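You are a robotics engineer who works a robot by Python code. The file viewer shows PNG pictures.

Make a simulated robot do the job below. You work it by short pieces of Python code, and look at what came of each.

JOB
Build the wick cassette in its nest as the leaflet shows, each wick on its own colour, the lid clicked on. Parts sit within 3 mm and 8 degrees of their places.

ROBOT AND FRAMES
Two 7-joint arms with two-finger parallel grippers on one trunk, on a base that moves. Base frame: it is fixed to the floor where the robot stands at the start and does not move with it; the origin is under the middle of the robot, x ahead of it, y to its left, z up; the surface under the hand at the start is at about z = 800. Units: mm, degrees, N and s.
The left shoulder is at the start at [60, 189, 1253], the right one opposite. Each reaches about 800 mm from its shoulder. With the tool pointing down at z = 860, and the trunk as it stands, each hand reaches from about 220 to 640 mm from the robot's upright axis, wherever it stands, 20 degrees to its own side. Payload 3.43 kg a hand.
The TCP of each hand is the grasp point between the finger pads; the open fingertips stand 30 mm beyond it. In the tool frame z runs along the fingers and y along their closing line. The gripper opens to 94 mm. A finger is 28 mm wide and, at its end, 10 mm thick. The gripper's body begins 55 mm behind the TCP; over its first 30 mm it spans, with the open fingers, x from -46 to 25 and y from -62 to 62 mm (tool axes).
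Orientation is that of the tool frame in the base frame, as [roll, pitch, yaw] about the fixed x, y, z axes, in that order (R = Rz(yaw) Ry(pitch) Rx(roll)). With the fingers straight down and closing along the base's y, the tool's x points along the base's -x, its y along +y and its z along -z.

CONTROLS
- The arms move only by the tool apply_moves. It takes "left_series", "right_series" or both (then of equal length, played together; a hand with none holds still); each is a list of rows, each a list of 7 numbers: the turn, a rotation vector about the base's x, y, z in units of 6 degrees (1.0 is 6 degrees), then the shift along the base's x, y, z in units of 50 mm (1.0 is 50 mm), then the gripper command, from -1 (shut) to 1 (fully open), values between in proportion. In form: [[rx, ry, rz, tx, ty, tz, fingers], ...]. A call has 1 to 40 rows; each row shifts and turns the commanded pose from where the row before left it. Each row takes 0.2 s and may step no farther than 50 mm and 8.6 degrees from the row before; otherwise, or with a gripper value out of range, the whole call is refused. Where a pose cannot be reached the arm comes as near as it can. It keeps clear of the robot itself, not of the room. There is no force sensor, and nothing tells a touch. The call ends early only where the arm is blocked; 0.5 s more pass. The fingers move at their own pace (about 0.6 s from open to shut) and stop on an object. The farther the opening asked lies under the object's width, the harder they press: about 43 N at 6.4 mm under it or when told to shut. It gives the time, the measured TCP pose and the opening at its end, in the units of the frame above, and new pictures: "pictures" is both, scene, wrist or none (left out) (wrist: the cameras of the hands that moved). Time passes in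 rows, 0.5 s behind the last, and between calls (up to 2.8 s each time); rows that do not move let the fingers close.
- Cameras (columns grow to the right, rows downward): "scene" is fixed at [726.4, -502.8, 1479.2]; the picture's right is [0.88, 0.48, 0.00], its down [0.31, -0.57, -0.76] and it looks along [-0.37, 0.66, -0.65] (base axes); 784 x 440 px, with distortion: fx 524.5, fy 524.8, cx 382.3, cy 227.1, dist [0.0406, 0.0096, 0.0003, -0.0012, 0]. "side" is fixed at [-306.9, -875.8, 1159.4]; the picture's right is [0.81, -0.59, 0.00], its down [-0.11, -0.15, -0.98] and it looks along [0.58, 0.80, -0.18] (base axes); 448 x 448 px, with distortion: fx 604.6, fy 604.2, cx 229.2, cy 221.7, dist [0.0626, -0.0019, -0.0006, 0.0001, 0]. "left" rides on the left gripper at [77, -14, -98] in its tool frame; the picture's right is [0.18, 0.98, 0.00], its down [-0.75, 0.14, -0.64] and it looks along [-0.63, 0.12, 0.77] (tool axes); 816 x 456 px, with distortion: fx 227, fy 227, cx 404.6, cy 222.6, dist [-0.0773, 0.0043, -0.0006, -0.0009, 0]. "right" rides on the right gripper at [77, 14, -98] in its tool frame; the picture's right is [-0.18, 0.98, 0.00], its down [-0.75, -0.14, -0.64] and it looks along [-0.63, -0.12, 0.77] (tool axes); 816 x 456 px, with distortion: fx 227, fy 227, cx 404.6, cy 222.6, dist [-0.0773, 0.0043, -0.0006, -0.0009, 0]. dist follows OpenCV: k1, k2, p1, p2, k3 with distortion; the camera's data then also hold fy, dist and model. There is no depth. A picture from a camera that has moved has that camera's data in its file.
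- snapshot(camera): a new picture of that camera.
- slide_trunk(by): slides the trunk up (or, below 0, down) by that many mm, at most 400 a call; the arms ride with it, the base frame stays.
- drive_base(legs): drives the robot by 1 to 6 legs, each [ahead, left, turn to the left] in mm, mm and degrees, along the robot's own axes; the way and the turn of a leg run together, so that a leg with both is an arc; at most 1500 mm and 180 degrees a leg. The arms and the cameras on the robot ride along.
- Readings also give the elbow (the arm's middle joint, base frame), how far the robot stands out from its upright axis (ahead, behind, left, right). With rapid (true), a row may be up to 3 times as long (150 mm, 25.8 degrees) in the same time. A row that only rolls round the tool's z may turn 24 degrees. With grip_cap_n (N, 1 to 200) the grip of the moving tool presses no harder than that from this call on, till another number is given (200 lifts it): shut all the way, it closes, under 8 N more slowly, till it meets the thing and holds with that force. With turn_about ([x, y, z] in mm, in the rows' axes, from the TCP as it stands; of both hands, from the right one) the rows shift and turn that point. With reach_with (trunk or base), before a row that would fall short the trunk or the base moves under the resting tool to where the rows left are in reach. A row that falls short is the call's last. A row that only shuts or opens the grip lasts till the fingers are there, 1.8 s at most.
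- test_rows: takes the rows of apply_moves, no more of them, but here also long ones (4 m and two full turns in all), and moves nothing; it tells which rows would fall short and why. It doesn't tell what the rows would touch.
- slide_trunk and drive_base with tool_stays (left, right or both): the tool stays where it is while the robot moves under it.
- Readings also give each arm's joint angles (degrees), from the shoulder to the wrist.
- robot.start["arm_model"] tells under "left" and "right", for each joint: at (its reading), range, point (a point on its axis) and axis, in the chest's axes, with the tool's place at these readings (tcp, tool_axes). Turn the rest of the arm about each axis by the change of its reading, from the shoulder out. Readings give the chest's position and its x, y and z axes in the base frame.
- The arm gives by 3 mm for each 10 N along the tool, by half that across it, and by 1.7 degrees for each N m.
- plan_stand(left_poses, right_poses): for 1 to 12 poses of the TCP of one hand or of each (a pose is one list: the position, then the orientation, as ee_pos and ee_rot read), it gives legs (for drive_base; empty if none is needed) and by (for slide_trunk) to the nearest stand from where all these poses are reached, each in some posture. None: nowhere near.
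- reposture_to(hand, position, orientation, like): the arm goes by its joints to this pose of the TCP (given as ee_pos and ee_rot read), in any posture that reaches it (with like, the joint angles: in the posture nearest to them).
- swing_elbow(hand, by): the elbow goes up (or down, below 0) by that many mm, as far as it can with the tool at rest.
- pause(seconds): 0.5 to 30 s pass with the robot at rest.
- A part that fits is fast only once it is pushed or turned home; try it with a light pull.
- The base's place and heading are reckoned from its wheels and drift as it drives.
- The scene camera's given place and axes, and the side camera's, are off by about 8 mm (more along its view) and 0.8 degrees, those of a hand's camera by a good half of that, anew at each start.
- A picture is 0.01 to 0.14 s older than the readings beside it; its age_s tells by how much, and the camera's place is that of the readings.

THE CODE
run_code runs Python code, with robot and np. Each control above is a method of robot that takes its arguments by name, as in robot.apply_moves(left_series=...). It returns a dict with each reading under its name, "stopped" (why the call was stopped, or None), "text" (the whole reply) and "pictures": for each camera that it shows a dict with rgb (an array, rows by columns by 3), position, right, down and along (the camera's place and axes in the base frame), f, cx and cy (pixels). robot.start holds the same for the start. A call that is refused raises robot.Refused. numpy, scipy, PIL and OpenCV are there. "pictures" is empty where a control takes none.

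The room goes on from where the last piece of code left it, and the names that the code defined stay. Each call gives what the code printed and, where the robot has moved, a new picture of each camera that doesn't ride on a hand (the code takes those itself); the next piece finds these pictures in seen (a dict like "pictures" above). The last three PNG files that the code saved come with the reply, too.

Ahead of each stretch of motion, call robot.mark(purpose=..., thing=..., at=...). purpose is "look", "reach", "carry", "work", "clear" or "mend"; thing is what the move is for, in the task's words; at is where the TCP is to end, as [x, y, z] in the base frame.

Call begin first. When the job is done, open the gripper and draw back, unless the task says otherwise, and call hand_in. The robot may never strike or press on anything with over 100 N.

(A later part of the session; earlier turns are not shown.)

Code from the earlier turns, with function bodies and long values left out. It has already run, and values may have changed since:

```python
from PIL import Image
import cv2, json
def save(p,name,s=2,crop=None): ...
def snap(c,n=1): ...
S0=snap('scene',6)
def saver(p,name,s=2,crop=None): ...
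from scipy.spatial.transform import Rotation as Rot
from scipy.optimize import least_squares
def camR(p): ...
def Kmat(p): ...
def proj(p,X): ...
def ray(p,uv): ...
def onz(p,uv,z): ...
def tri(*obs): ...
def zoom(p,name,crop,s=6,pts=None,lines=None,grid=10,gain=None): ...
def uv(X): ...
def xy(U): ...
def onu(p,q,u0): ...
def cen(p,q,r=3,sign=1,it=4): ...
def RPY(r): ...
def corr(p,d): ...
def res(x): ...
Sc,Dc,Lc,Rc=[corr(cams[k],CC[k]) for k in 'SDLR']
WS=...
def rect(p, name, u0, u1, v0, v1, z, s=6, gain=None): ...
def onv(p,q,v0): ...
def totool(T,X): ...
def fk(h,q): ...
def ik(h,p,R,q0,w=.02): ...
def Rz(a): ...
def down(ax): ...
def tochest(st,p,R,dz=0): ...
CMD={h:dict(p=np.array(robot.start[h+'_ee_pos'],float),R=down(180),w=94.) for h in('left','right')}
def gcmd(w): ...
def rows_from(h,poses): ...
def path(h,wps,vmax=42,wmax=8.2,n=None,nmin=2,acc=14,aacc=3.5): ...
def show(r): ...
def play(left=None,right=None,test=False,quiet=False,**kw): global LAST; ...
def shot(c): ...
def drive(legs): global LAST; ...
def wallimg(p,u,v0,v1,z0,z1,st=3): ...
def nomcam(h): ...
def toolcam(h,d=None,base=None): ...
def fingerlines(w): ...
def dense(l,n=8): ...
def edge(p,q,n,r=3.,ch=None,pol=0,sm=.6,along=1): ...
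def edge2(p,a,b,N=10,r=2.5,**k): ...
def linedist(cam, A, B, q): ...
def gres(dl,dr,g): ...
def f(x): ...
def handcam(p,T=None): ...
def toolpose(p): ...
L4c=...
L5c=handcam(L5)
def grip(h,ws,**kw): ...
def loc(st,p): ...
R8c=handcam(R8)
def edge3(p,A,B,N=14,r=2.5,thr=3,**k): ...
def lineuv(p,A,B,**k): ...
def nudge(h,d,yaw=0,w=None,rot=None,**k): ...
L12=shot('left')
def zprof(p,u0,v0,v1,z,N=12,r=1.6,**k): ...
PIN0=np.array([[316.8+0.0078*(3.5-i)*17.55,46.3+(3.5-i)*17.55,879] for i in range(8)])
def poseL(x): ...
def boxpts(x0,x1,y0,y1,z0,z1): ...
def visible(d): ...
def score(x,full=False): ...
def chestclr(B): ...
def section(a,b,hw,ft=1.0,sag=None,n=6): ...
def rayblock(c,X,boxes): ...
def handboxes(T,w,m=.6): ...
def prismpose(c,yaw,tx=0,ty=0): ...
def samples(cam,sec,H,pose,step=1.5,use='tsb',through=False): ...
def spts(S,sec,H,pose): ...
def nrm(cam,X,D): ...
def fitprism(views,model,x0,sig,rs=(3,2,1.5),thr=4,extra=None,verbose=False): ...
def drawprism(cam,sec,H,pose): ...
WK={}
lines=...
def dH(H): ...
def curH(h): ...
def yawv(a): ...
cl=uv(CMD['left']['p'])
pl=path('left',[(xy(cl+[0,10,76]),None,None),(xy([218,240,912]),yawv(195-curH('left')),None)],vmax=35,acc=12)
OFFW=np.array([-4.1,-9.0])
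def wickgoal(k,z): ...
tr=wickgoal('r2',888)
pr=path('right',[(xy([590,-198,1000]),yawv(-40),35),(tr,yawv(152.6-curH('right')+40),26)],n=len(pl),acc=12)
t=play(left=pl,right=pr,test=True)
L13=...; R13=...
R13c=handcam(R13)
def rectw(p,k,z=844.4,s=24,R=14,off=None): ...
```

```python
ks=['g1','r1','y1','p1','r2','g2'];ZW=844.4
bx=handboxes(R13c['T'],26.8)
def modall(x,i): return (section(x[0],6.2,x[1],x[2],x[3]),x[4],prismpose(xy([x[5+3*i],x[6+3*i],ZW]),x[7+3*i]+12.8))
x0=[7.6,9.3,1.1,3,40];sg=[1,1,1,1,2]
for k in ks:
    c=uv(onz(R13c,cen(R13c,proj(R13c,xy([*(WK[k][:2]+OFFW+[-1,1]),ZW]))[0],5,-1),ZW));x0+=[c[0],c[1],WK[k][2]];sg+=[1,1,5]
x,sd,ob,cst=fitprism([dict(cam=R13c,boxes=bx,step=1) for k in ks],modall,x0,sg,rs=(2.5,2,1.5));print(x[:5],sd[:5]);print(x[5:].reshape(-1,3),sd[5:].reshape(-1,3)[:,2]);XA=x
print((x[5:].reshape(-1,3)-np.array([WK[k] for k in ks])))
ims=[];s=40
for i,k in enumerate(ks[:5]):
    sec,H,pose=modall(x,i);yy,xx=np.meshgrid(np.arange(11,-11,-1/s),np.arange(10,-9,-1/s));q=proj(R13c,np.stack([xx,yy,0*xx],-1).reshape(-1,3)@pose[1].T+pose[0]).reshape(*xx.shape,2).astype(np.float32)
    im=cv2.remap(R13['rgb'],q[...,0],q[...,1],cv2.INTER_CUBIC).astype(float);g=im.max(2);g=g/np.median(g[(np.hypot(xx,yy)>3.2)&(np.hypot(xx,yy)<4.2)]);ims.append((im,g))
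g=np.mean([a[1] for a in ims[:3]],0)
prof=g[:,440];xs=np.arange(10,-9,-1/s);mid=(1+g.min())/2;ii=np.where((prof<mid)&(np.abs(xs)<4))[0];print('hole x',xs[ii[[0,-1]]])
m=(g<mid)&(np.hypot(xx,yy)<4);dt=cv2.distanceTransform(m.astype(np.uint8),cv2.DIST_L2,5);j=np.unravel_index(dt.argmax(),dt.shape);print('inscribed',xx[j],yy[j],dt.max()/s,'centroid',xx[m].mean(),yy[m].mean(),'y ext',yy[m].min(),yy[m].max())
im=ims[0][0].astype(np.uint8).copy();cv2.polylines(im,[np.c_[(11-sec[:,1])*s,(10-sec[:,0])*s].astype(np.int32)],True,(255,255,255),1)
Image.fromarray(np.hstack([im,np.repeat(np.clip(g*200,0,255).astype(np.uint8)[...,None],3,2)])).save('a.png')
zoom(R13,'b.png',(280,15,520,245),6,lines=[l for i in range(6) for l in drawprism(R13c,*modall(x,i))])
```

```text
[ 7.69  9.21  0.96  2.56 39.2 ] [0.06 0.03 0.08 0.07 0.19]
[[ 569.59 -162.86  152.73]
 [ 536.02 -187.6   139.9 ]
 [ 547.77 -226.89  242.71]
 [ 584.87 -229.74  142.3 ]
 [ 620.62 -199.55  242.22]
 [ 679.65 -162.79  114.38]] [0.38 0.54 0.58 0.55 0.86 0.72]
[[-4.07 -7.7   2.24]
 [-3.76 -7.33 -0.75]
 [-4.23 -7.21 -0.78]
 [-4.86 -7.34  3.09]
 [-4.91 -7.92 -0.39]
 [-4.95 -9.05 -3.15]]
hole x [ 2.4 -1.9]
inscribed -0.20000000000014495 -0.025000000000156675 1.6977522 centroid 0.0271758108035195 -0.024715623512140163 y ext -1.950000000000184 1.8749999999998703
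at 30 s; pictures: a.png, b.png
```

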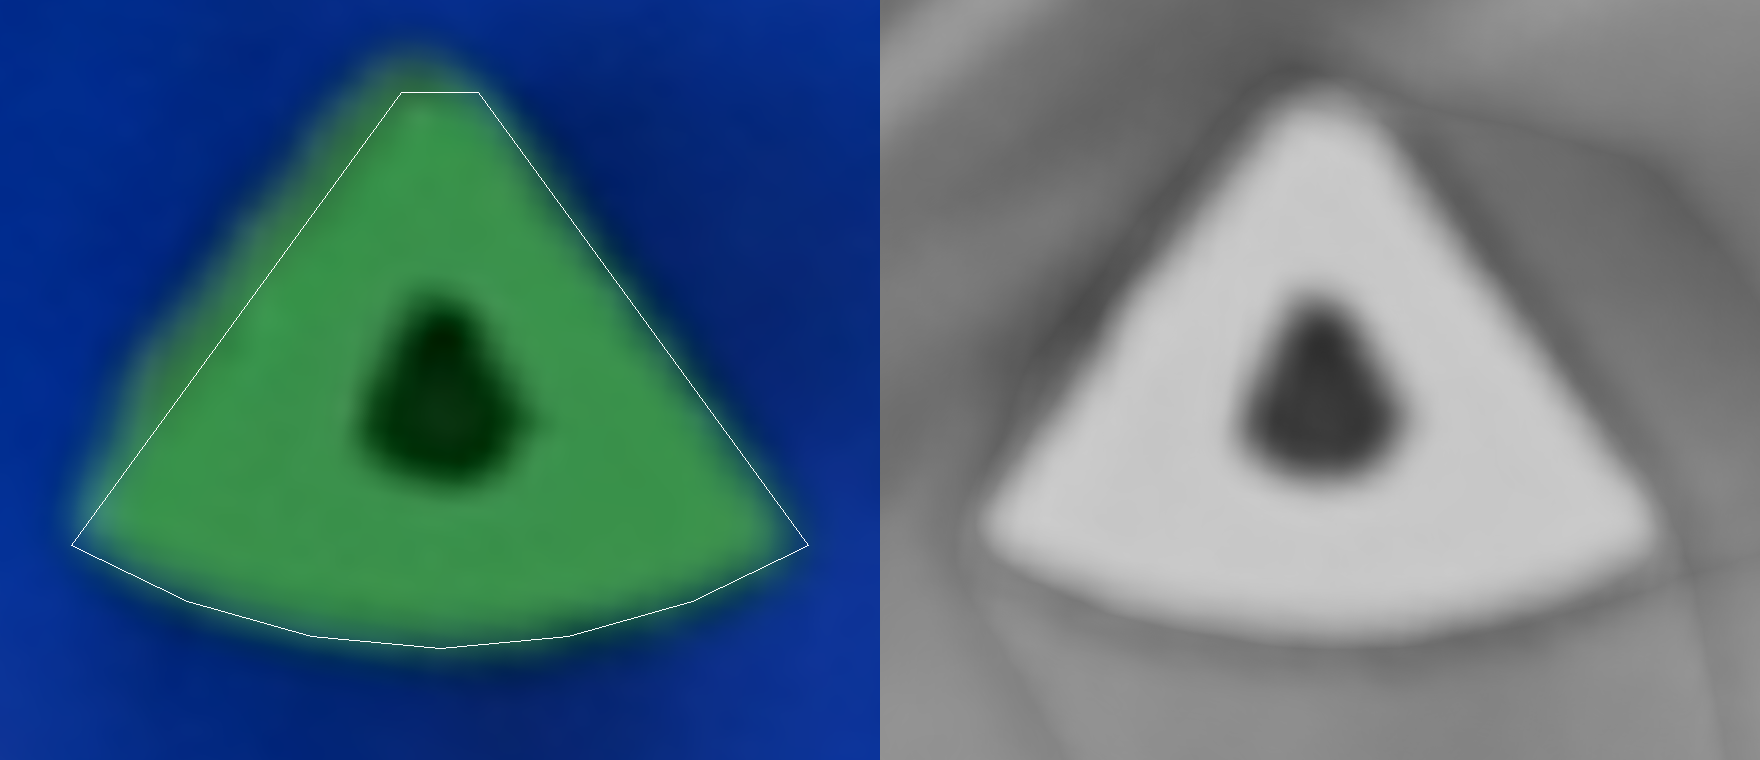

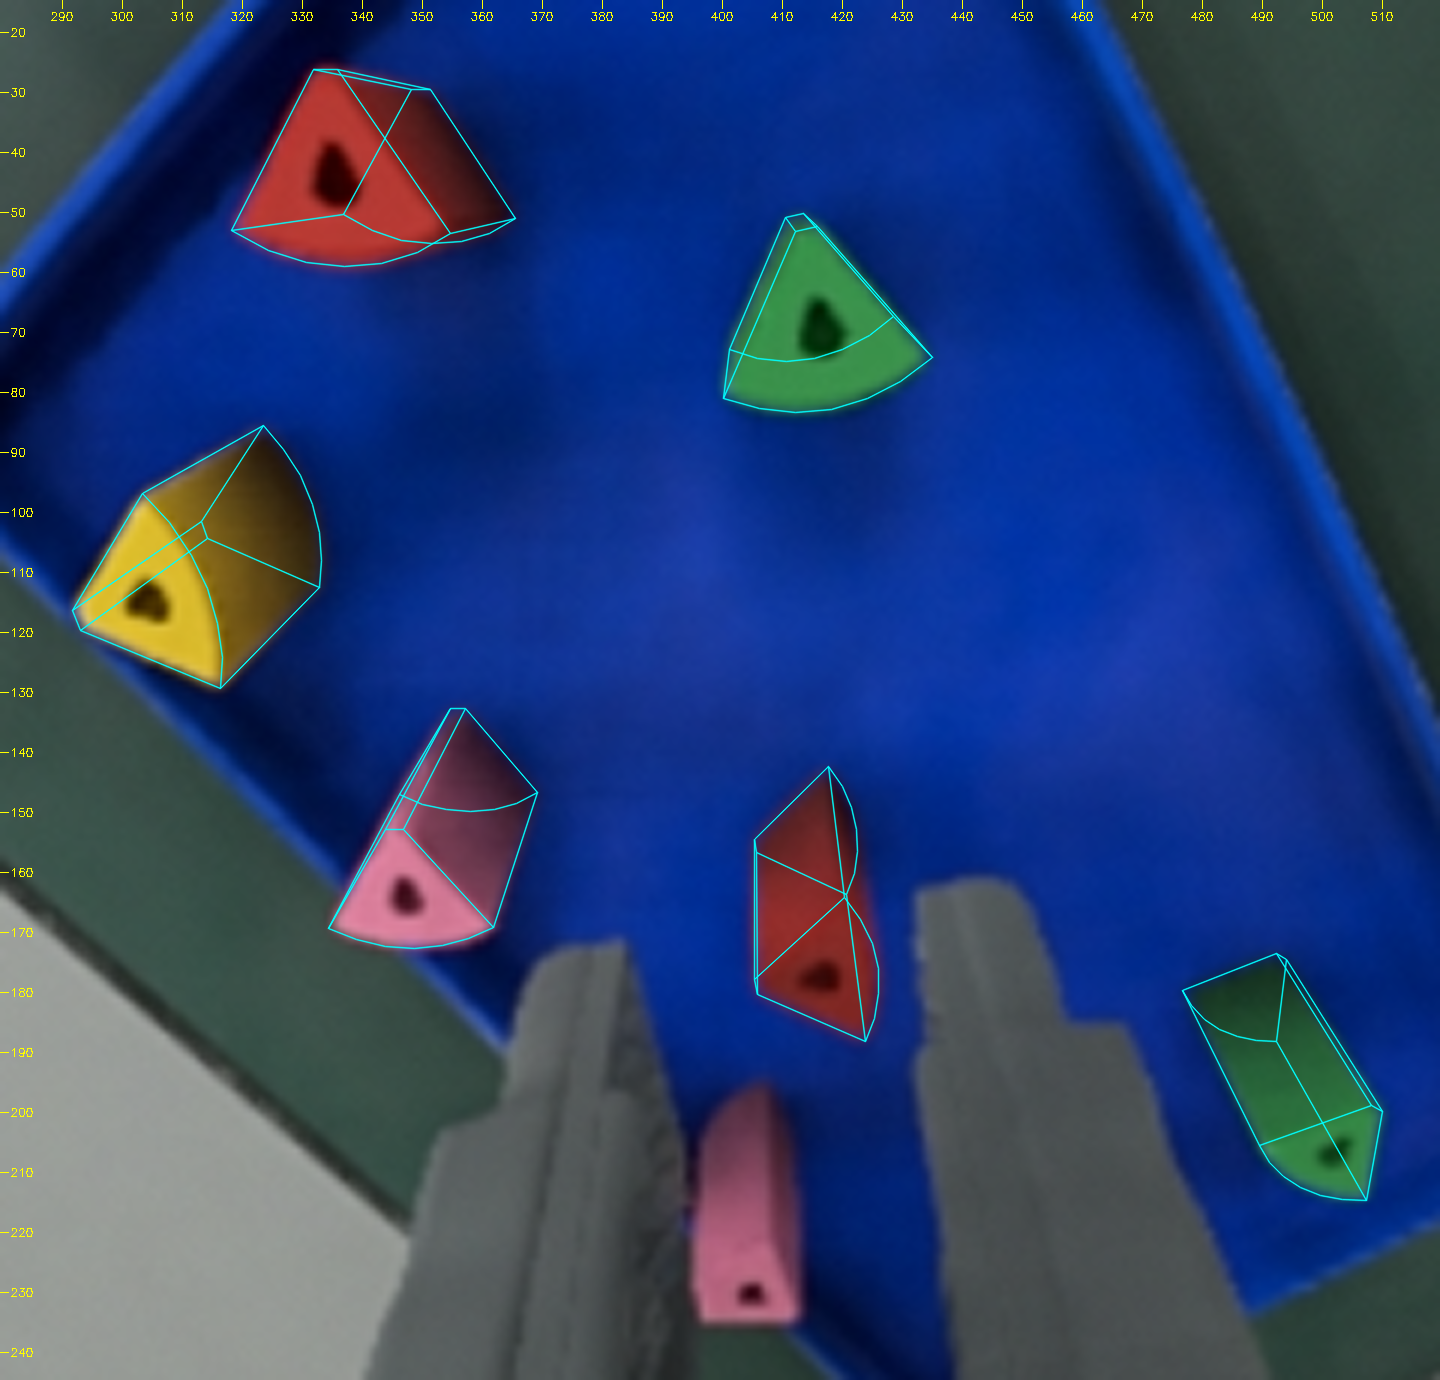

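```python
WSEC=section(7.69,6.2,9.21,.96,2.56);WH=39.4
def hv(a): return np.array([np.cos(np.radians(a)),np.sin(np.radians(a)),0])
def Hof(R): return (np.degrees(np.arctan2(R[1,0],R[0,0]))-12.8)%360
def wrap(a): return (a+180)%360-180
def wick_on_tray(p,k,g=None):
    cam=handcam(p);bx=handboxes(cam['T'],p['w'])
    g0=np.r_[WK[k][:2]+OFFW,WK[k][2]] if g is None else np.array(g)
    c=uv(onz(cam,cen(cam,proj(cam,xy([g0[0],g0[1],ZW]))[0],5,-1,it=8),ZW))
    mod=lambda x,i:(WSEC,WH,prismpose(xy([x[0],x[1],ZW]),x[2]+12.8))
    x,sd,ob,cst=fitprism([dict(cam=cam,boxes=bx,step=1,hole=3.5)],mod,[c[0],c[1],g0[2]],[1,1,6],rs=(2.5,2,1.5))
    T=uv(cam['T'][0]);print(k,'wick',x,'sd',sd,'cost/n',round(cst/len(ob[0][0]),2),'tool',T,'H',round(Hof(cam['T'][1]),2))
    q=proj(cam,mod(x,0)[2][0])[0].astype(int)
    im=zoom(cam,None,(q[0]-40,q[1]-50,q[0]+40,q[1]+25),8,lines=drawprism(cam,*mod(x,0)),grid=10)
    return x,cam,im
def descend_on(x,cam,H,zt,xoff=2.5,aoff=.75,w=None,h='right'):
    T=uv(cam['T'][0]);goal=np.array([x[0],x[1],zt])+aoff*hv(x[2])+xoff*hv(H);d=goal-T;dy=wrap(H-Hof(cam['T'][1]))
    c=CMD[h];R=Rz(dy)@c['R'];print('delta',d,'yaw',round(dy,2))
    return path(h,[(c['p']+xy([d[0]*.8,d[1]*.8,d[2]*.35]),R,w),(c['p']+xy(d),R,w)],vmax=14,acc=7)
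x,cam,im=wick_on_tray(R13,'r2');Image.fromarray(im).save('a.png')
pr=descend_on(x,cam,x[2]-90,ZW+14,w=23)
robot.mark(purpose='reach',thing='first red wick',at=pr[-1][0].tolist())
r=play(right=pr)
R14=shot('right');x14,cam14,im=wick_on_tray(R14,'r2',x);Image.fromarray(im).save('b.png')
```

```text
r2 wick [ 620.66 -199.57  242.26] sd [0.06 0.05 0.88] cost/n 0.1 tool [ 619.08 -202.76  888.88] H 152.76
delta [ -0.98   3.69 -30.48] yaw -0.5
t 31.6 stopped None
  left uv [216.9 240.5 912.1] -cmd [-1.1  0.5  0.1] rot-cmd [-0.18  0.13  0.1 ] w 46.0 q [-5.9, 22.8, 56.9, 106.7, -0.5, -6.2, -5.8]
  right uv [ 619.9 -198.6  858.6] -cmd [-0.2 -1.   1.1] rot-cmd [-0.05  0.22  0.3 ] w 23.2 q [30.1, 62.3, 24.7, 69.0, 0.1, 24.2, 24.7]
r2 wick [ 622.1  -198.52  242.88] sd [0.07 0.06 1.03] cost/n 0.35 tool [ 619.88 -198.73  858.69] H 152.29
at 32 s; pictures: scene, side, a.png, b.png
```

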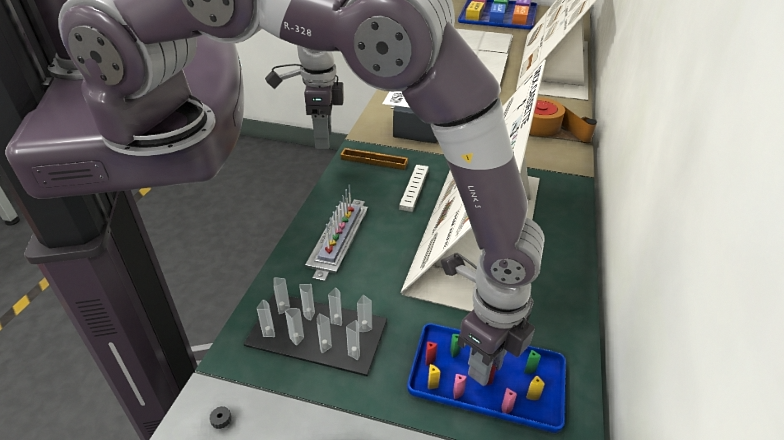

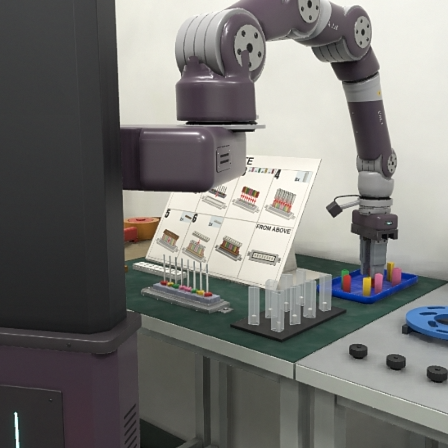

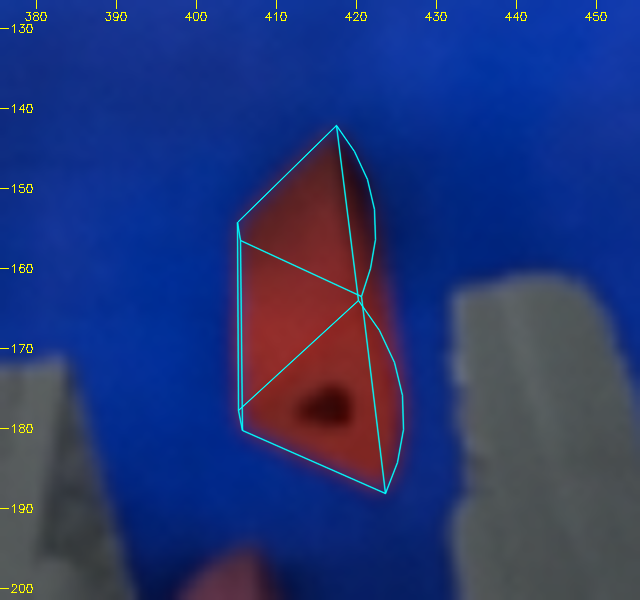

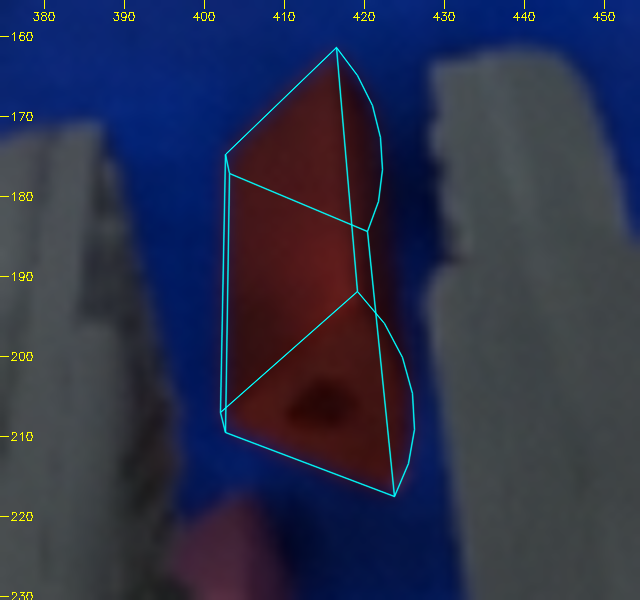

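```python
robot.mark(purpose='reach',thing='first red wick',at=CMD['right']['p'].tolist())
r=grip('right',[0],grip_cap_n=12)
R15=shot('right');x15,cam15,im=wick_on_tray(R15,'r2',x14);Image.fromarray(im).save('a.png')
BIAS=np.array([-.9,-1.2,1.0])
def carry(goal,H,via,up=48,h='right',f1=.45):
    c=uv(CMD[h]['p']);dy=H-curH(h)
    wps=[(xy(c+[0,0,up*.55]),None,None)]
    pts=[c+[0,0,up*.55]]+[np.array(v,float) for v in via]+[np.array(goal,float)]
    L=np.array([np.linalg.norm(b-a) for a,b in zip(pts[:-1],pts[1:])]);L[0]*=.3;L[-1]*=.5;L/=L.sum()
    for p_,l in zip(pts[1:],L): wps.append((xy(p_),yawv(dy*l),None))
    return path(h,wps,vmax=42,acc=11)
if 11<r['right_gripper_width']<16:
    goal=PIN0[0]+[.75,-2.5,12+53.4]-BIAS
    pr=carry(goal,269.4,[(600,-195,925),(440,-90,962),(330,80,958)])
    print([uv(a[0]).round(0).tolist() for a in pr])
    t=play(right=pr,test=True)
    if 'every row' in t:
        robot.mark(purpose='carry',thing='first red wick',at=pr[-1][0].tolist())
        r=play(right=pr)
        R16=shot('right');L16=shot('left');S16=shot('scene');D16=shot('side');zoom(R16,'b.png',(300,0,500,250),5,gain=(0,1.3));zoom(L16,'c.png',(25,110,285,300),6,grid=10,gain=(10,1.3))
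```

```text
t 32.8 stopped None
  left uv [216.9 240.5 912. ] -cmd [-1.1  0.5  0. ] rot-cmd [-0.18  0.13  0.1 ] w 46.0 q [-5.9, 22.8, 56.9, 106.7, -0.5, -6.1, -5.9]
  right uv [ 619.9 -198.8  858.1] -cmd [-0.3 -1.2  0.6] rot-cmd [ 0.08  0.29 -0.2 ] w 13.4 q [30.2, 62.4, 24.7, 68.9, 0.5, 24.0, 24.7]
r2 wick [ 621.71 -198.92  241.8 ] sd [0.07 0.07 1.12] cost/n 0.36 tool [ 619.11 -198.75  858.6 ] H 151.92
[[620.0, -198.0, 865.0], [620.0, -198.0, 883.0], [612.0, -197.0, 910.0], [585.0, -190.0, 933.0], [557.0, -177.0, 943.0], [533.0, -163.0, 950.0], [510.0, -147.0, 955.0], [488.0, -131.0, 959.0], [468.0, -114.0, 961.0], [447.0, -97.0, 962.0], [428.0, -79.0, 962.0], [412.0, -60.0, 962.0], [397.0, -39.0, 962.0], [382.0, -18.0, 961.0], [368.0, 6.0, 961.0], [354.0, 33.0, 960.0], [339.0, 62.0, 959.0], [327.0, 86.0, 956.0], [321.0, 101.0, 947.0], [319.0, 106.0, 943.0]]
20 rows: every row is in reach
t 37.9 stopped None
  left uv [216.  242.8 913.1] -cmd [-2.   2.8  1.1] rot-cmd [-0.18  0.13  0.1 ] w 46.0 q [-5.9, 22.2, 56.6, 107.2, -0.5, -5.7, -5.9]
  right uv [318.1 106.4 943.6] -cmd [-0.9 -0.   0.2] rot-cmd [-0.22  0.06 -0.  ] w 13.4 q [-36.1, 30.7, 36.9, 103.7, 0.2, 8.9, -26.2]
at 38 s; pictures: scene, side, a.png, b.png, c.png
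```

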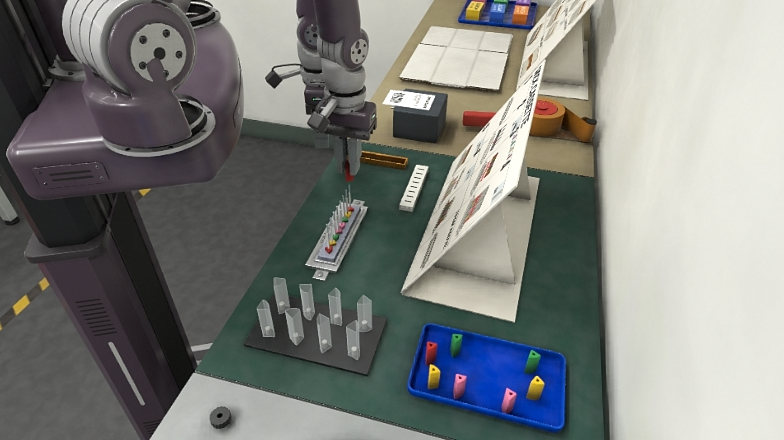

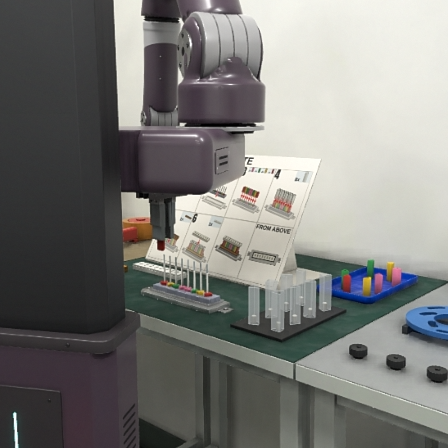

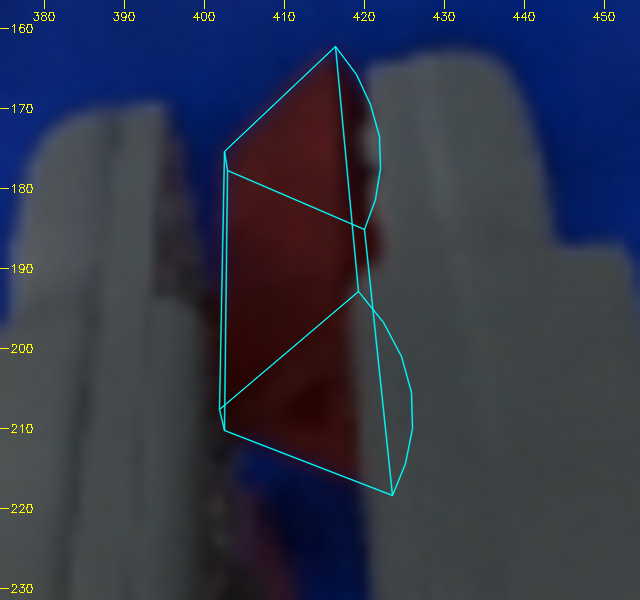

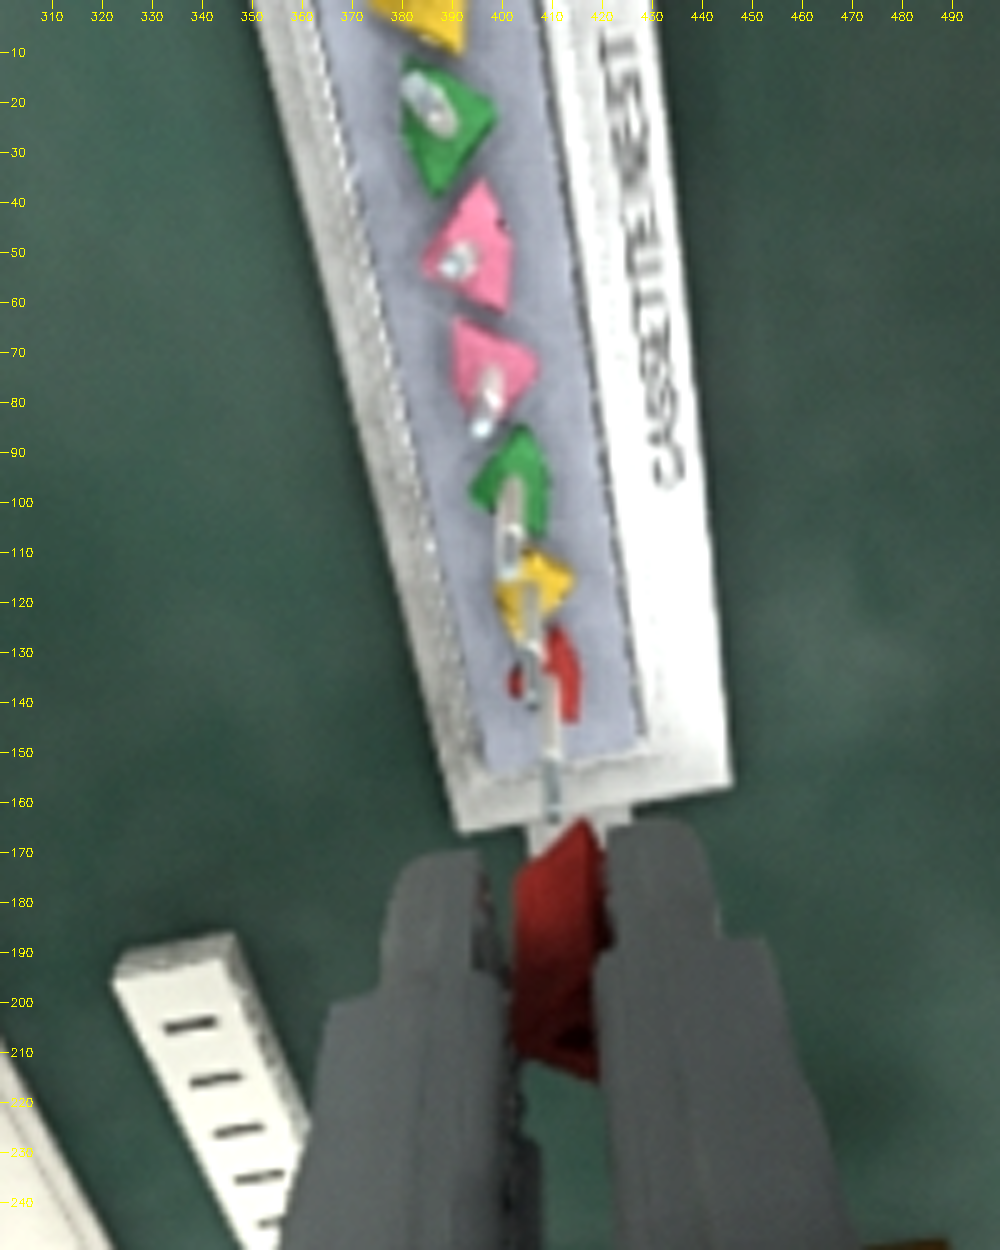

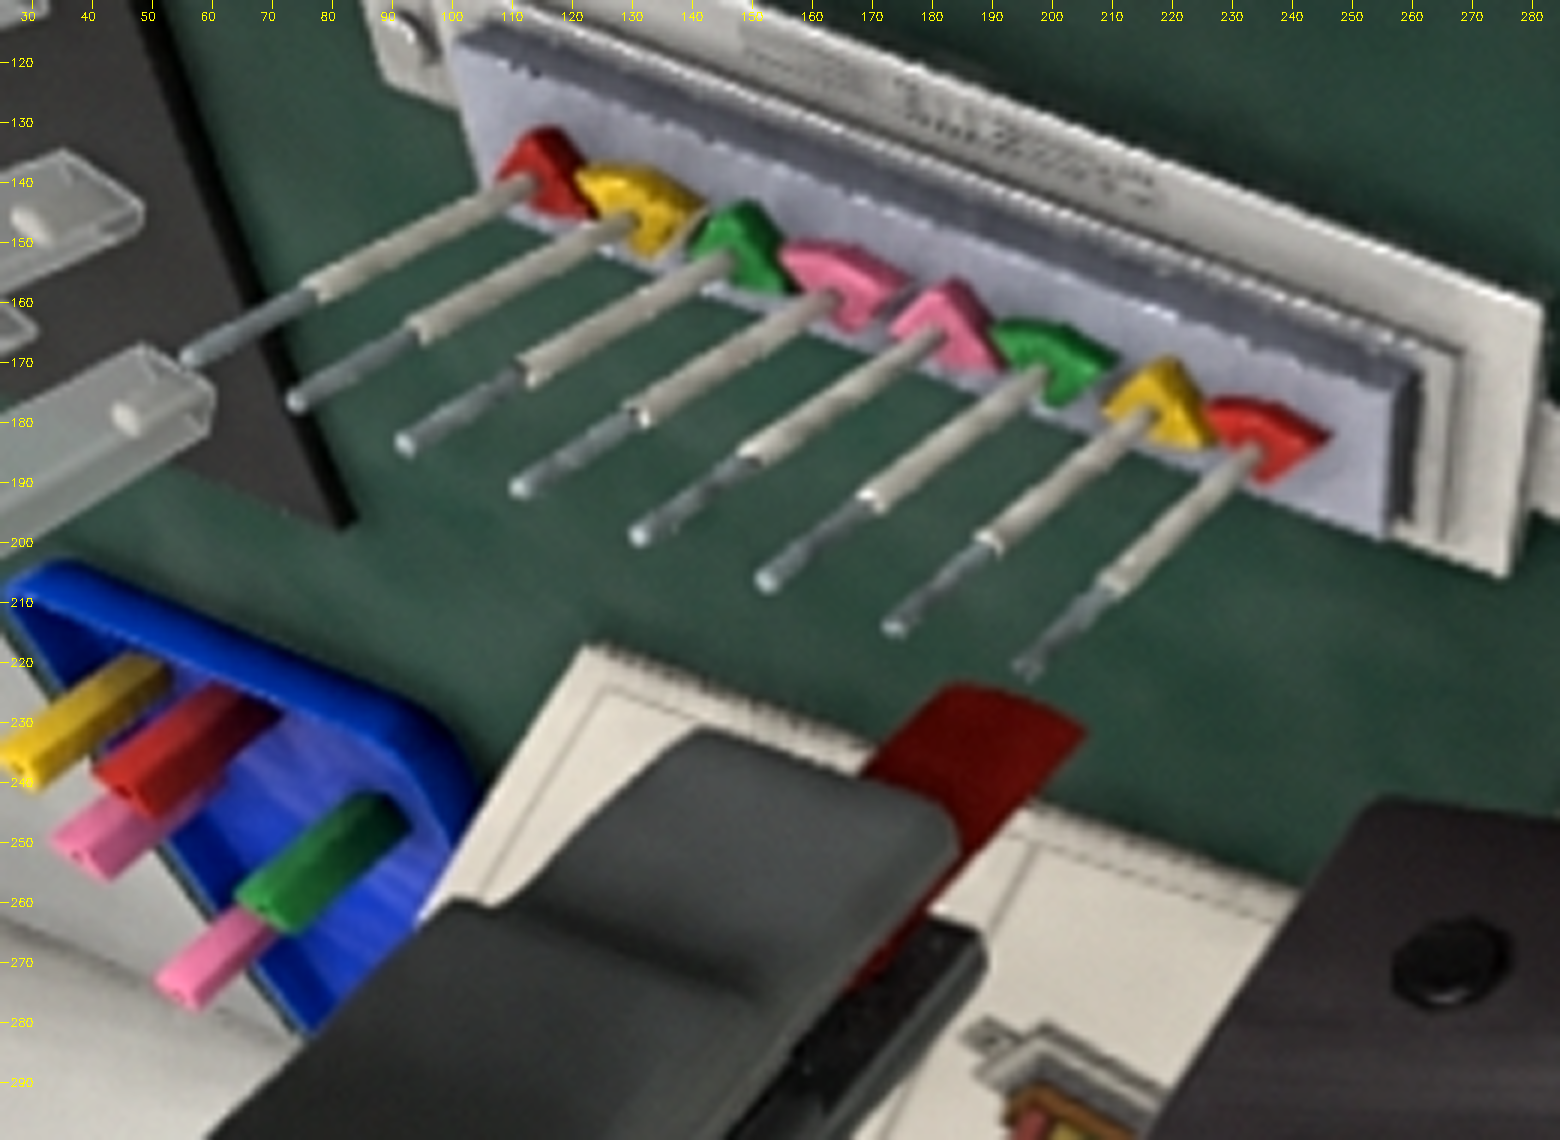

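```python
# ---- model frame N: origin at centre of the base's top, x=u, y=v, z up
def seatsec(a,b,hw,ft,sag): return np.array([[a,ft],[-b+sag,hw],[-b,0],[-b+sag,-hw],[a,-ft]])
def rectsec(u0,u1,v0,v1): return np.array([[u1,v1],[u0,v1],[u0,v0],[u1,v0]],float)
CIRC=np.c_[np.cos(np.arange(24)*np.pi/12),np.sin(np.arange(24)*np.pi/12)]
MN=['pitch','Lb','Wb','htop','hsh','r1','r2','sa','sb','shw','sft','ssag','hs','pu0','pu1','pv0','pv1','pz','pyaw']
M0=np.array([17.55,78.3,15.9,59.5,43,1.35,1.7,8.3,6.3,9.7,1.3,2.6,4,-33.4,26,-94,94.7,-12.3,0]);MS=np.array([.01,1,.5,2,3,.3,.3,1,1,1,1,1,1.5,1,1,1.5,1.5,1,.4])
I3=np.eye(3);RZ180=np.diag([-1.,-1,1])
def pinv(M,i): return (3.5-i)*M[0]
def static(M,plate=True):
    m=dict(zip(MN,M));O=[]
    O.append(dict(n='base',sec=rectsec(-m['Wb'],m['Wb'],-m['Lb'],m['Lb']),H=9,pose=(np.zeros(3),I3),use='t',step=4))
    O.append(dict(n='plate',sec=rectsec(m['pu0'],m['pu1'],m['pv0'],m['pv1']),H=7,pose=(np.array([0,0,m['pz']]),Rz(m['pyaw'])),use='o' if plate else '',step=4))
    ss=seatsec(m['sa'],m['sb'],m['shw'],m['sft'],m['ssag'])
    for i in range(8):
        v=pinv(M,i)
        O.append(dict(n='seat%d'%i,sec=ss,H=m['hs'],pose=(np.array([0,v,m['hs']]),I3 if i%2==0 else RZ180),use='ob',step=2.5,w=.6))
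        O.append(dict(n='shank%d'%i,sec=CIRC*m['r2'],H=m['hsh']-m['hs'],pose=(np.array([0,v,m['hsh']]),I3),use='s',step=3,pin=i))
        O.append(dict(n='pin%d'%i,sec=CIRC*m['r1'],H=m['htop']-m['r1']-m['hsh'],pose=(np.array([0,v,m['htop']-m['r1']]),I3),use='sk',step=2,pin=i,r=m['r1']))
    return O
def osamples(c,o):
    sec,H,pose=o['sec'],o['H'],o['pose'];use=o['use'];st=o.get('step',1.5);cl=(c-pose[0])@pose[1]
    E=np.roll(sec,-1,0)-sec;N=np.c_[E[:,1],-E[:,0]];front=((cl[:2]-sec)*N).sum(1)>0;L=np.linalg.norm(E,axis=1);S=[];n=len(sec)
    turn=np.abs(wrap(np.degrees(np.arctan2(E[:,1],E[:,0])-np.roll(np.arctan2(E[:,1],E[:,0]),1))))
    for i in range(n):
        m0=1.6 if turn[i]>35 else .2;m1=1.6 if turn[(i+1)%n]>35 else .2
        fs=[] if L[i]<1.5 else ([.5] if L[i]-m0-m1<st else np.linspace(m0,L[i]-m1,int((L[i]-m0-m1)/st)+1)/L[i])
        for f in fs:
            if 't' in use or ('o' in use and not front[i]): S.append((i,f,0.,0,.6 if front[i] else 1))
            if ('b' in use and front[i]) or 'B' in use: S.append((i,f,1.,0,1 if front[i] else .5))
        if ('s' in use and front[i]!=front[i-1]) or ('v' in use and turn[i]>35):
            rho=np.hypot(*cl[:2])/np.linalg.norm(cl-[0,0,-H/2]);k=int(H*rho/st)
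            if k>=2:
                for z in np.linspace(.1,.9,k): S.append((i,0.,z,1,1))
    if 'k' in use and np.hypot(*cl[:2])>.2*cl[2]:
        for a in(-.7,0,.7): S.append((0,a,0.,2,1))
    return np.array(S,float).reshape(-1,5)
def opts(c,o,S):
    sec,H,pose=o['sec'],o['H'],o['pose'];i=S[:,0].astype(int);E=np.roll(sec,-1,0)-sec
    P=np.c_[sec[i]+S[:,1:2]*E[i],-S[:,2]*H];D=np.where(S[:,3:4]==1,[0,0,1.],np.c_[E[i]/np.linalg.norm(E[i],axis=1)[:,None],np.zeros(len(i))])
    k=S[:,3]==2
    if k.any():
        d=(c-pose[0])@pose[1];d/=np.linalg.norm(d);up=np.array([0,0,1.])-d*d[2];up/=np.linalg.norm(up);sd=np.cross(d,up);a=S[k,1:2]
        P[k]=o['r']*(np.cos(a)*up+np.sin(a)*sd);D[k]=-np.sin(a)*up+np.cos(a)*sd
    return P@pose[1].T+pose[0],D@pose[1].T
def hits(c,X,o,m,ext=0.):
    sec,H,pose=o['sec'],o['H'],o['pose'];E=np.roll(sec,-1,0)-sec;N=np.c_[E[:,1],-E[:,0]];N/=np.linalg.norm(N,axis=1)[:,None]
    A=np.vstack([np.c_[N,np.zeros(len(N))],[0,0,1],[0,0,-1]]);b=np.r_[(N*sec).sum(1)+m,m+o.get('r',0),H+m]
    o0=(c-pose[0])@pose[1];d=(X-c)@pose[1];den=d@A.T;num=b-A@o0;den=np.where(np.abs(den)<1e-9,1e-9,den);t=num/den
    tn=np.where(den<0,t,-1e9).max(1);tf=np.where(den>0,t,1e9).min(1);return (tn<tf)&(tn<1+ext)&(tf>0)
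def handobjs(T,w):
    R=T[1]@np.diag([1.,-1,-1]);P=lambda z:(T[0]+T[1]@[0,0,z],R)
    return [dict(n='f',sec=rectsec(-13,13,w/2,w/2+10),H=29,pose=P(1),use=''),dict(n='f',sec=rectsec(-13,13,-w/2-10,-w/2),H=29,pose=P(1),use=''),
            dict(n='f',sec=rectsec(-14.5,14.5,w/2,w/2+15),H=58,pose=P(-55),use=''),dict(n='f',sec=rectsec(-14.5,14.5,-w/2-15,-w/2),H=58,pose=P(-55),use=''),dict(n='f',sec=rectsec(-26,26,-49,49),H=66,pose=P(-120),use='')]
def gather(cam,O,occ,r,thr=4,only=None,sm=.6):
    c=cam['position'];out=[];hh,ww=cam['rgb'].shape[:2]
    for j,o in enumerate(O):
        if not o['use'] or (only and not only(o)): continue
        S=osamples(c,o)
        if not len(S): continue
        X,D=opts(c,o,S);q,n=nrm(cam,X,D);ok=(q[:,0]>4)&(q[:,0]<ww-5)&(q[:,1]>4)&(q[:,1]<hh-5)&(((X-c)@cam['along'])>20)
        mm=np.linalg.norm(o['pose'][0]-c)/cam['f']*1.5
        for o2 in O+occ:
            if o2 is o or o2['n']=='plate' or (o2['n']=='base' and o['n']!='plate') or o2.get('clear'): continue
            if 'pin' in o and o2.get('pin')==o['pin']: continue
            if o2['n'].startswith('seat') and o['n'] not in('base','plate') and not o['n'].startswith('seat'): continue
            if o2['n'].startswith('seat') and o['n'].startswith('seat'): ok&=~hits(c,X,o2,mm*.7,.03);continue
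            if o2['n']=='f' and o.get('held'): ok&=~hits(c,X,o2,.5,-.004);continue
            ok&=~hits(c,X,o2,mm,.5 if ('pin' in o2 and 'pin' in o) else 0)
        if not ok.any(): continue
        rr=min(r,max(1.,.8*o['sec'][0,0]/mm*1.5)) if 'pin' in o else r
        e,st=edge(cam,q[ok],n[ok],rr,sm=sm,ch=o.get('ch'),along=0 if 'pin' in o else 1);m=st>o.get('thr',thr)
        if m.any(): out.append((j,S[ok][m],e[m],n[ok][m]))
    return out
def eres(cam,O,G,sg=.35):
    if not G: return np.zeros(0)
    X=np.vstack([opts(cam['position'],O[j],S)[0] for j,S,e,n in G]);e=np.vstack([g[2] for g in G]);n=np.vstack([g[3] for g in G]);w=np.concatenate([S[:,4]*O[j].get('w',1) for j,S,e,n in G])
    return ((proj(cam,X)-e)*n).sum(1)*w/sg
def toN(cam,NP):
    """camera (base frame) -> model frame; NP=(u,v,z,yaw) of the model origin in table coords"""
    Q=Rz(12.8+NP[3]);o=xy(NP[:3]);q=dict(cam);q['position']=(cam['position']-o)@Q
    for k in('right','down','along'): q[k]=cam[k]@Q
    if 'T' in cam: q['T']=((cam['T'][0]-o)@Q,Q.T@cam['T'][1])
    return q
def mv(cam,d):
    """turn about the model origin and shift"""
    Q=Rot.from_rotvec(np.radians(d[3:6])).as_matrix();q=dict(cam);q['position']=Q@cam['position']+d[:3]
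    for k in('right','down','along'): q[k]=Q@cam[k]
    if 'T' in cam: q['T']=(Q@cam['T'][0]+d[:3],Q@cam['T'][1])
    return q
def ownocc(cam): return handobjs(cam['T'],cam['w']) if 'T' in cam else []
def locate(cam,O,occ=lambda c:[],sig=(2,2,2,.3,.3,.5),rs=(4,2.5,1.5),d0=None):
    d=np.zeros(6) if d0 is None else np.array(d0,float);sig=np.array(sig,float)
    for it,r in enumerate(rs):
        c=mv(cam,d);G=gather(c,O,ownocc(c)+occ(c),r,only=(lambda o:'pin' not in o) if r>2 else None)
        s=least_squares(lambda d:np.r_[eres(mv(cam,d),O,G),d/sig],d,loss='cauchy',f_scale=max(1.2,r*.8));d=s.x
    return mv(cam,d),d,G,np.sqrt(np.diag(np.linalg.inv(s.jac.T@s.jac)))
def drawO(cam,O,G): return np.vstack([proj(cam,opts(cam['position'],O[j],S)[0]) for j,S,e,n in G])
NP=np.array([317.0,46.3,819.5,-.45])
VW={'L4':(toN(L4c,[755.6,254.9,811.5,-.45]),False),'L5':(toN(L5c,[757,254.9,811.5,-.45]),False),'L12':(toN(handcam(L12),NP),True),'L13':(toN(handcam(L13),NP),True),'R16':(toN(handcam(R16),NP),True)}
DD={}
for k,(c,pl_) in VW.items():
    c2,d,G,sd=locate(c,static(M0,pl_),rs=(6,4,2.5,1.5));DD[k]=d;r_=eres(c2,static(M0,pl_),G);print(k,d,sd,len(r_),np.median(np.abs(r_)).round(2))
```

```text
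L4 [ 0.07 -0.02  2.18 -0.26  0.05 -0.22] [0.06 0.09 0.21 0.1  0.11 0.06] 249 0.81
L5 [ 0.79 -0.21 -0.19 -0.06 -0.48 -0.02] [0.08 0.07 0.25 0.09 0.11 0.08] 167 1.18
L12 [ 0.51 -1.22 -0.34  0.38  2.2  -0.06] [0.04 0.05 0.17 0.1  0.09 0.04] 173 0.82
L13 [-0.64  3.84  3.27 -0.09 -0.32 -0.53] [0.34 0.35 0.37 0.12 0.16 0.12] 300 0.67
R16 [-0.9   2.27 -1.27  0.61  0.09 -0.22] [0.05 0.13 0.3  0.2  0.13 0.06] 235 0.7
at 38 s; pictures: none, as the robot has not moved
```

```python
DD['L12']=np.array([.3,-.8,0,0,0,0]);M=M0.copy();keys=list(VW);sgc=np.array([3,3,3,.25,.25,.5])
import time;t0=time.time()
for r in(2.5,2,1.5,1.5):
    GG={}
    for k in keys:
        c=mv(VW[k][0],DD[k]);occ=ownocc(c)
        GG[k]=gather(c,static(M,VW[k][1]),occ,r)
    def f(x):
        O=static(x[:len(M0)]);R_=[(x[:len(M0)]-M0)/MS]
        for i,k in enumerate(keys):
            d=x[len(M0)+6*i:len(M0)+6*i+6];R_+=[eres(mv(VW[k][0],d),O,GG[k]),d/sgc*2]
        return np.concatenate(R_)
    s=least_squares(f,np.r_[M,np.concatenate([DD[k] for k in keys])],loss='cauchy',f_scale=1.3,max_nfev=12,x_scale='jac');M=s.x[:len(M0)]
    for i,k in enumerate(keys): DD[k]=s.x[len(M0)+6*i:len(M0)+6*i+6]
print(time.time()-t0,dict(zip(MN,M.round(2).tolist())))
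for k in keys:
    r_=eres(mv(VW[k][0],DD[k]),static(M),GG[k]);print(k,DD[k],len(r_),np.median(np.abs(r_)).round(2))
def dots(cam,name,crop,s,O,G,gain=None,lines=None):
    im=zoom(cam,None,crop,s,gain=gain,lines=lines)
    for q in drawO(cam,O,G): cv2.circle(im,(int(round((q[0]-crop[0]+.5)*s-.5)),int(round((q[1]-crop[1]+.5)*s-.5))),1,(255,0,255),-1)
    if name: Image.fromarray(im).save(name)
    return im
dots(mv(VW['L13'][0],DD['L13']),'a.png',(45,85,295,230),6,static(M),GG['L13']);dots(mv(VW['R16'][0],DD['R16']),'b.png',(345,0,455,175),7,static(M),GG['R16']);dots(mv(VW['L12'][0],DD['L12']),'c.png',(355,0,515,265),5,static(M),GG['L12'])
```

```text
55.46721005439758 {'pitch': 17.14, 'Lb': 78.16, 'Wb': 16.04, 'htop': 60.77, 'hsh': 42.99, 'r1': 1.51, 'r2': 1.98, 'sa': 6.88, 'sb': 6.07, 'shw': 9.36, 'sft': 1.2, 'ssag': 2.54, 'hs': 6.43, 'pu0': -32.48, 'pu1': 26.71, 'pv0': -94.39, 'pv1': 93.81, 'pz': -12.42, 'pyaw': -0.09}
L4 [ 0.13 -0.26  2.25  0.04  0.08 -0.08] 230 0.64
L5 [ 0.53 -0.43  0.64 -0.01 -0.07 -0.08] 212 0.66
L12 [ 0.41 -1.35 -0.7   0.15 -0.47 -0.19] 206 0.66
L13 [-0.12  3.32  3.01  0.06 -0.11 -0.1 ] 382 0.37
R16 [-0.44  2.66 -2.58 -0.01 -1.32 -0.37] 239 0.69
at 38 s; pictures: a.png, b.png, c.png
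```

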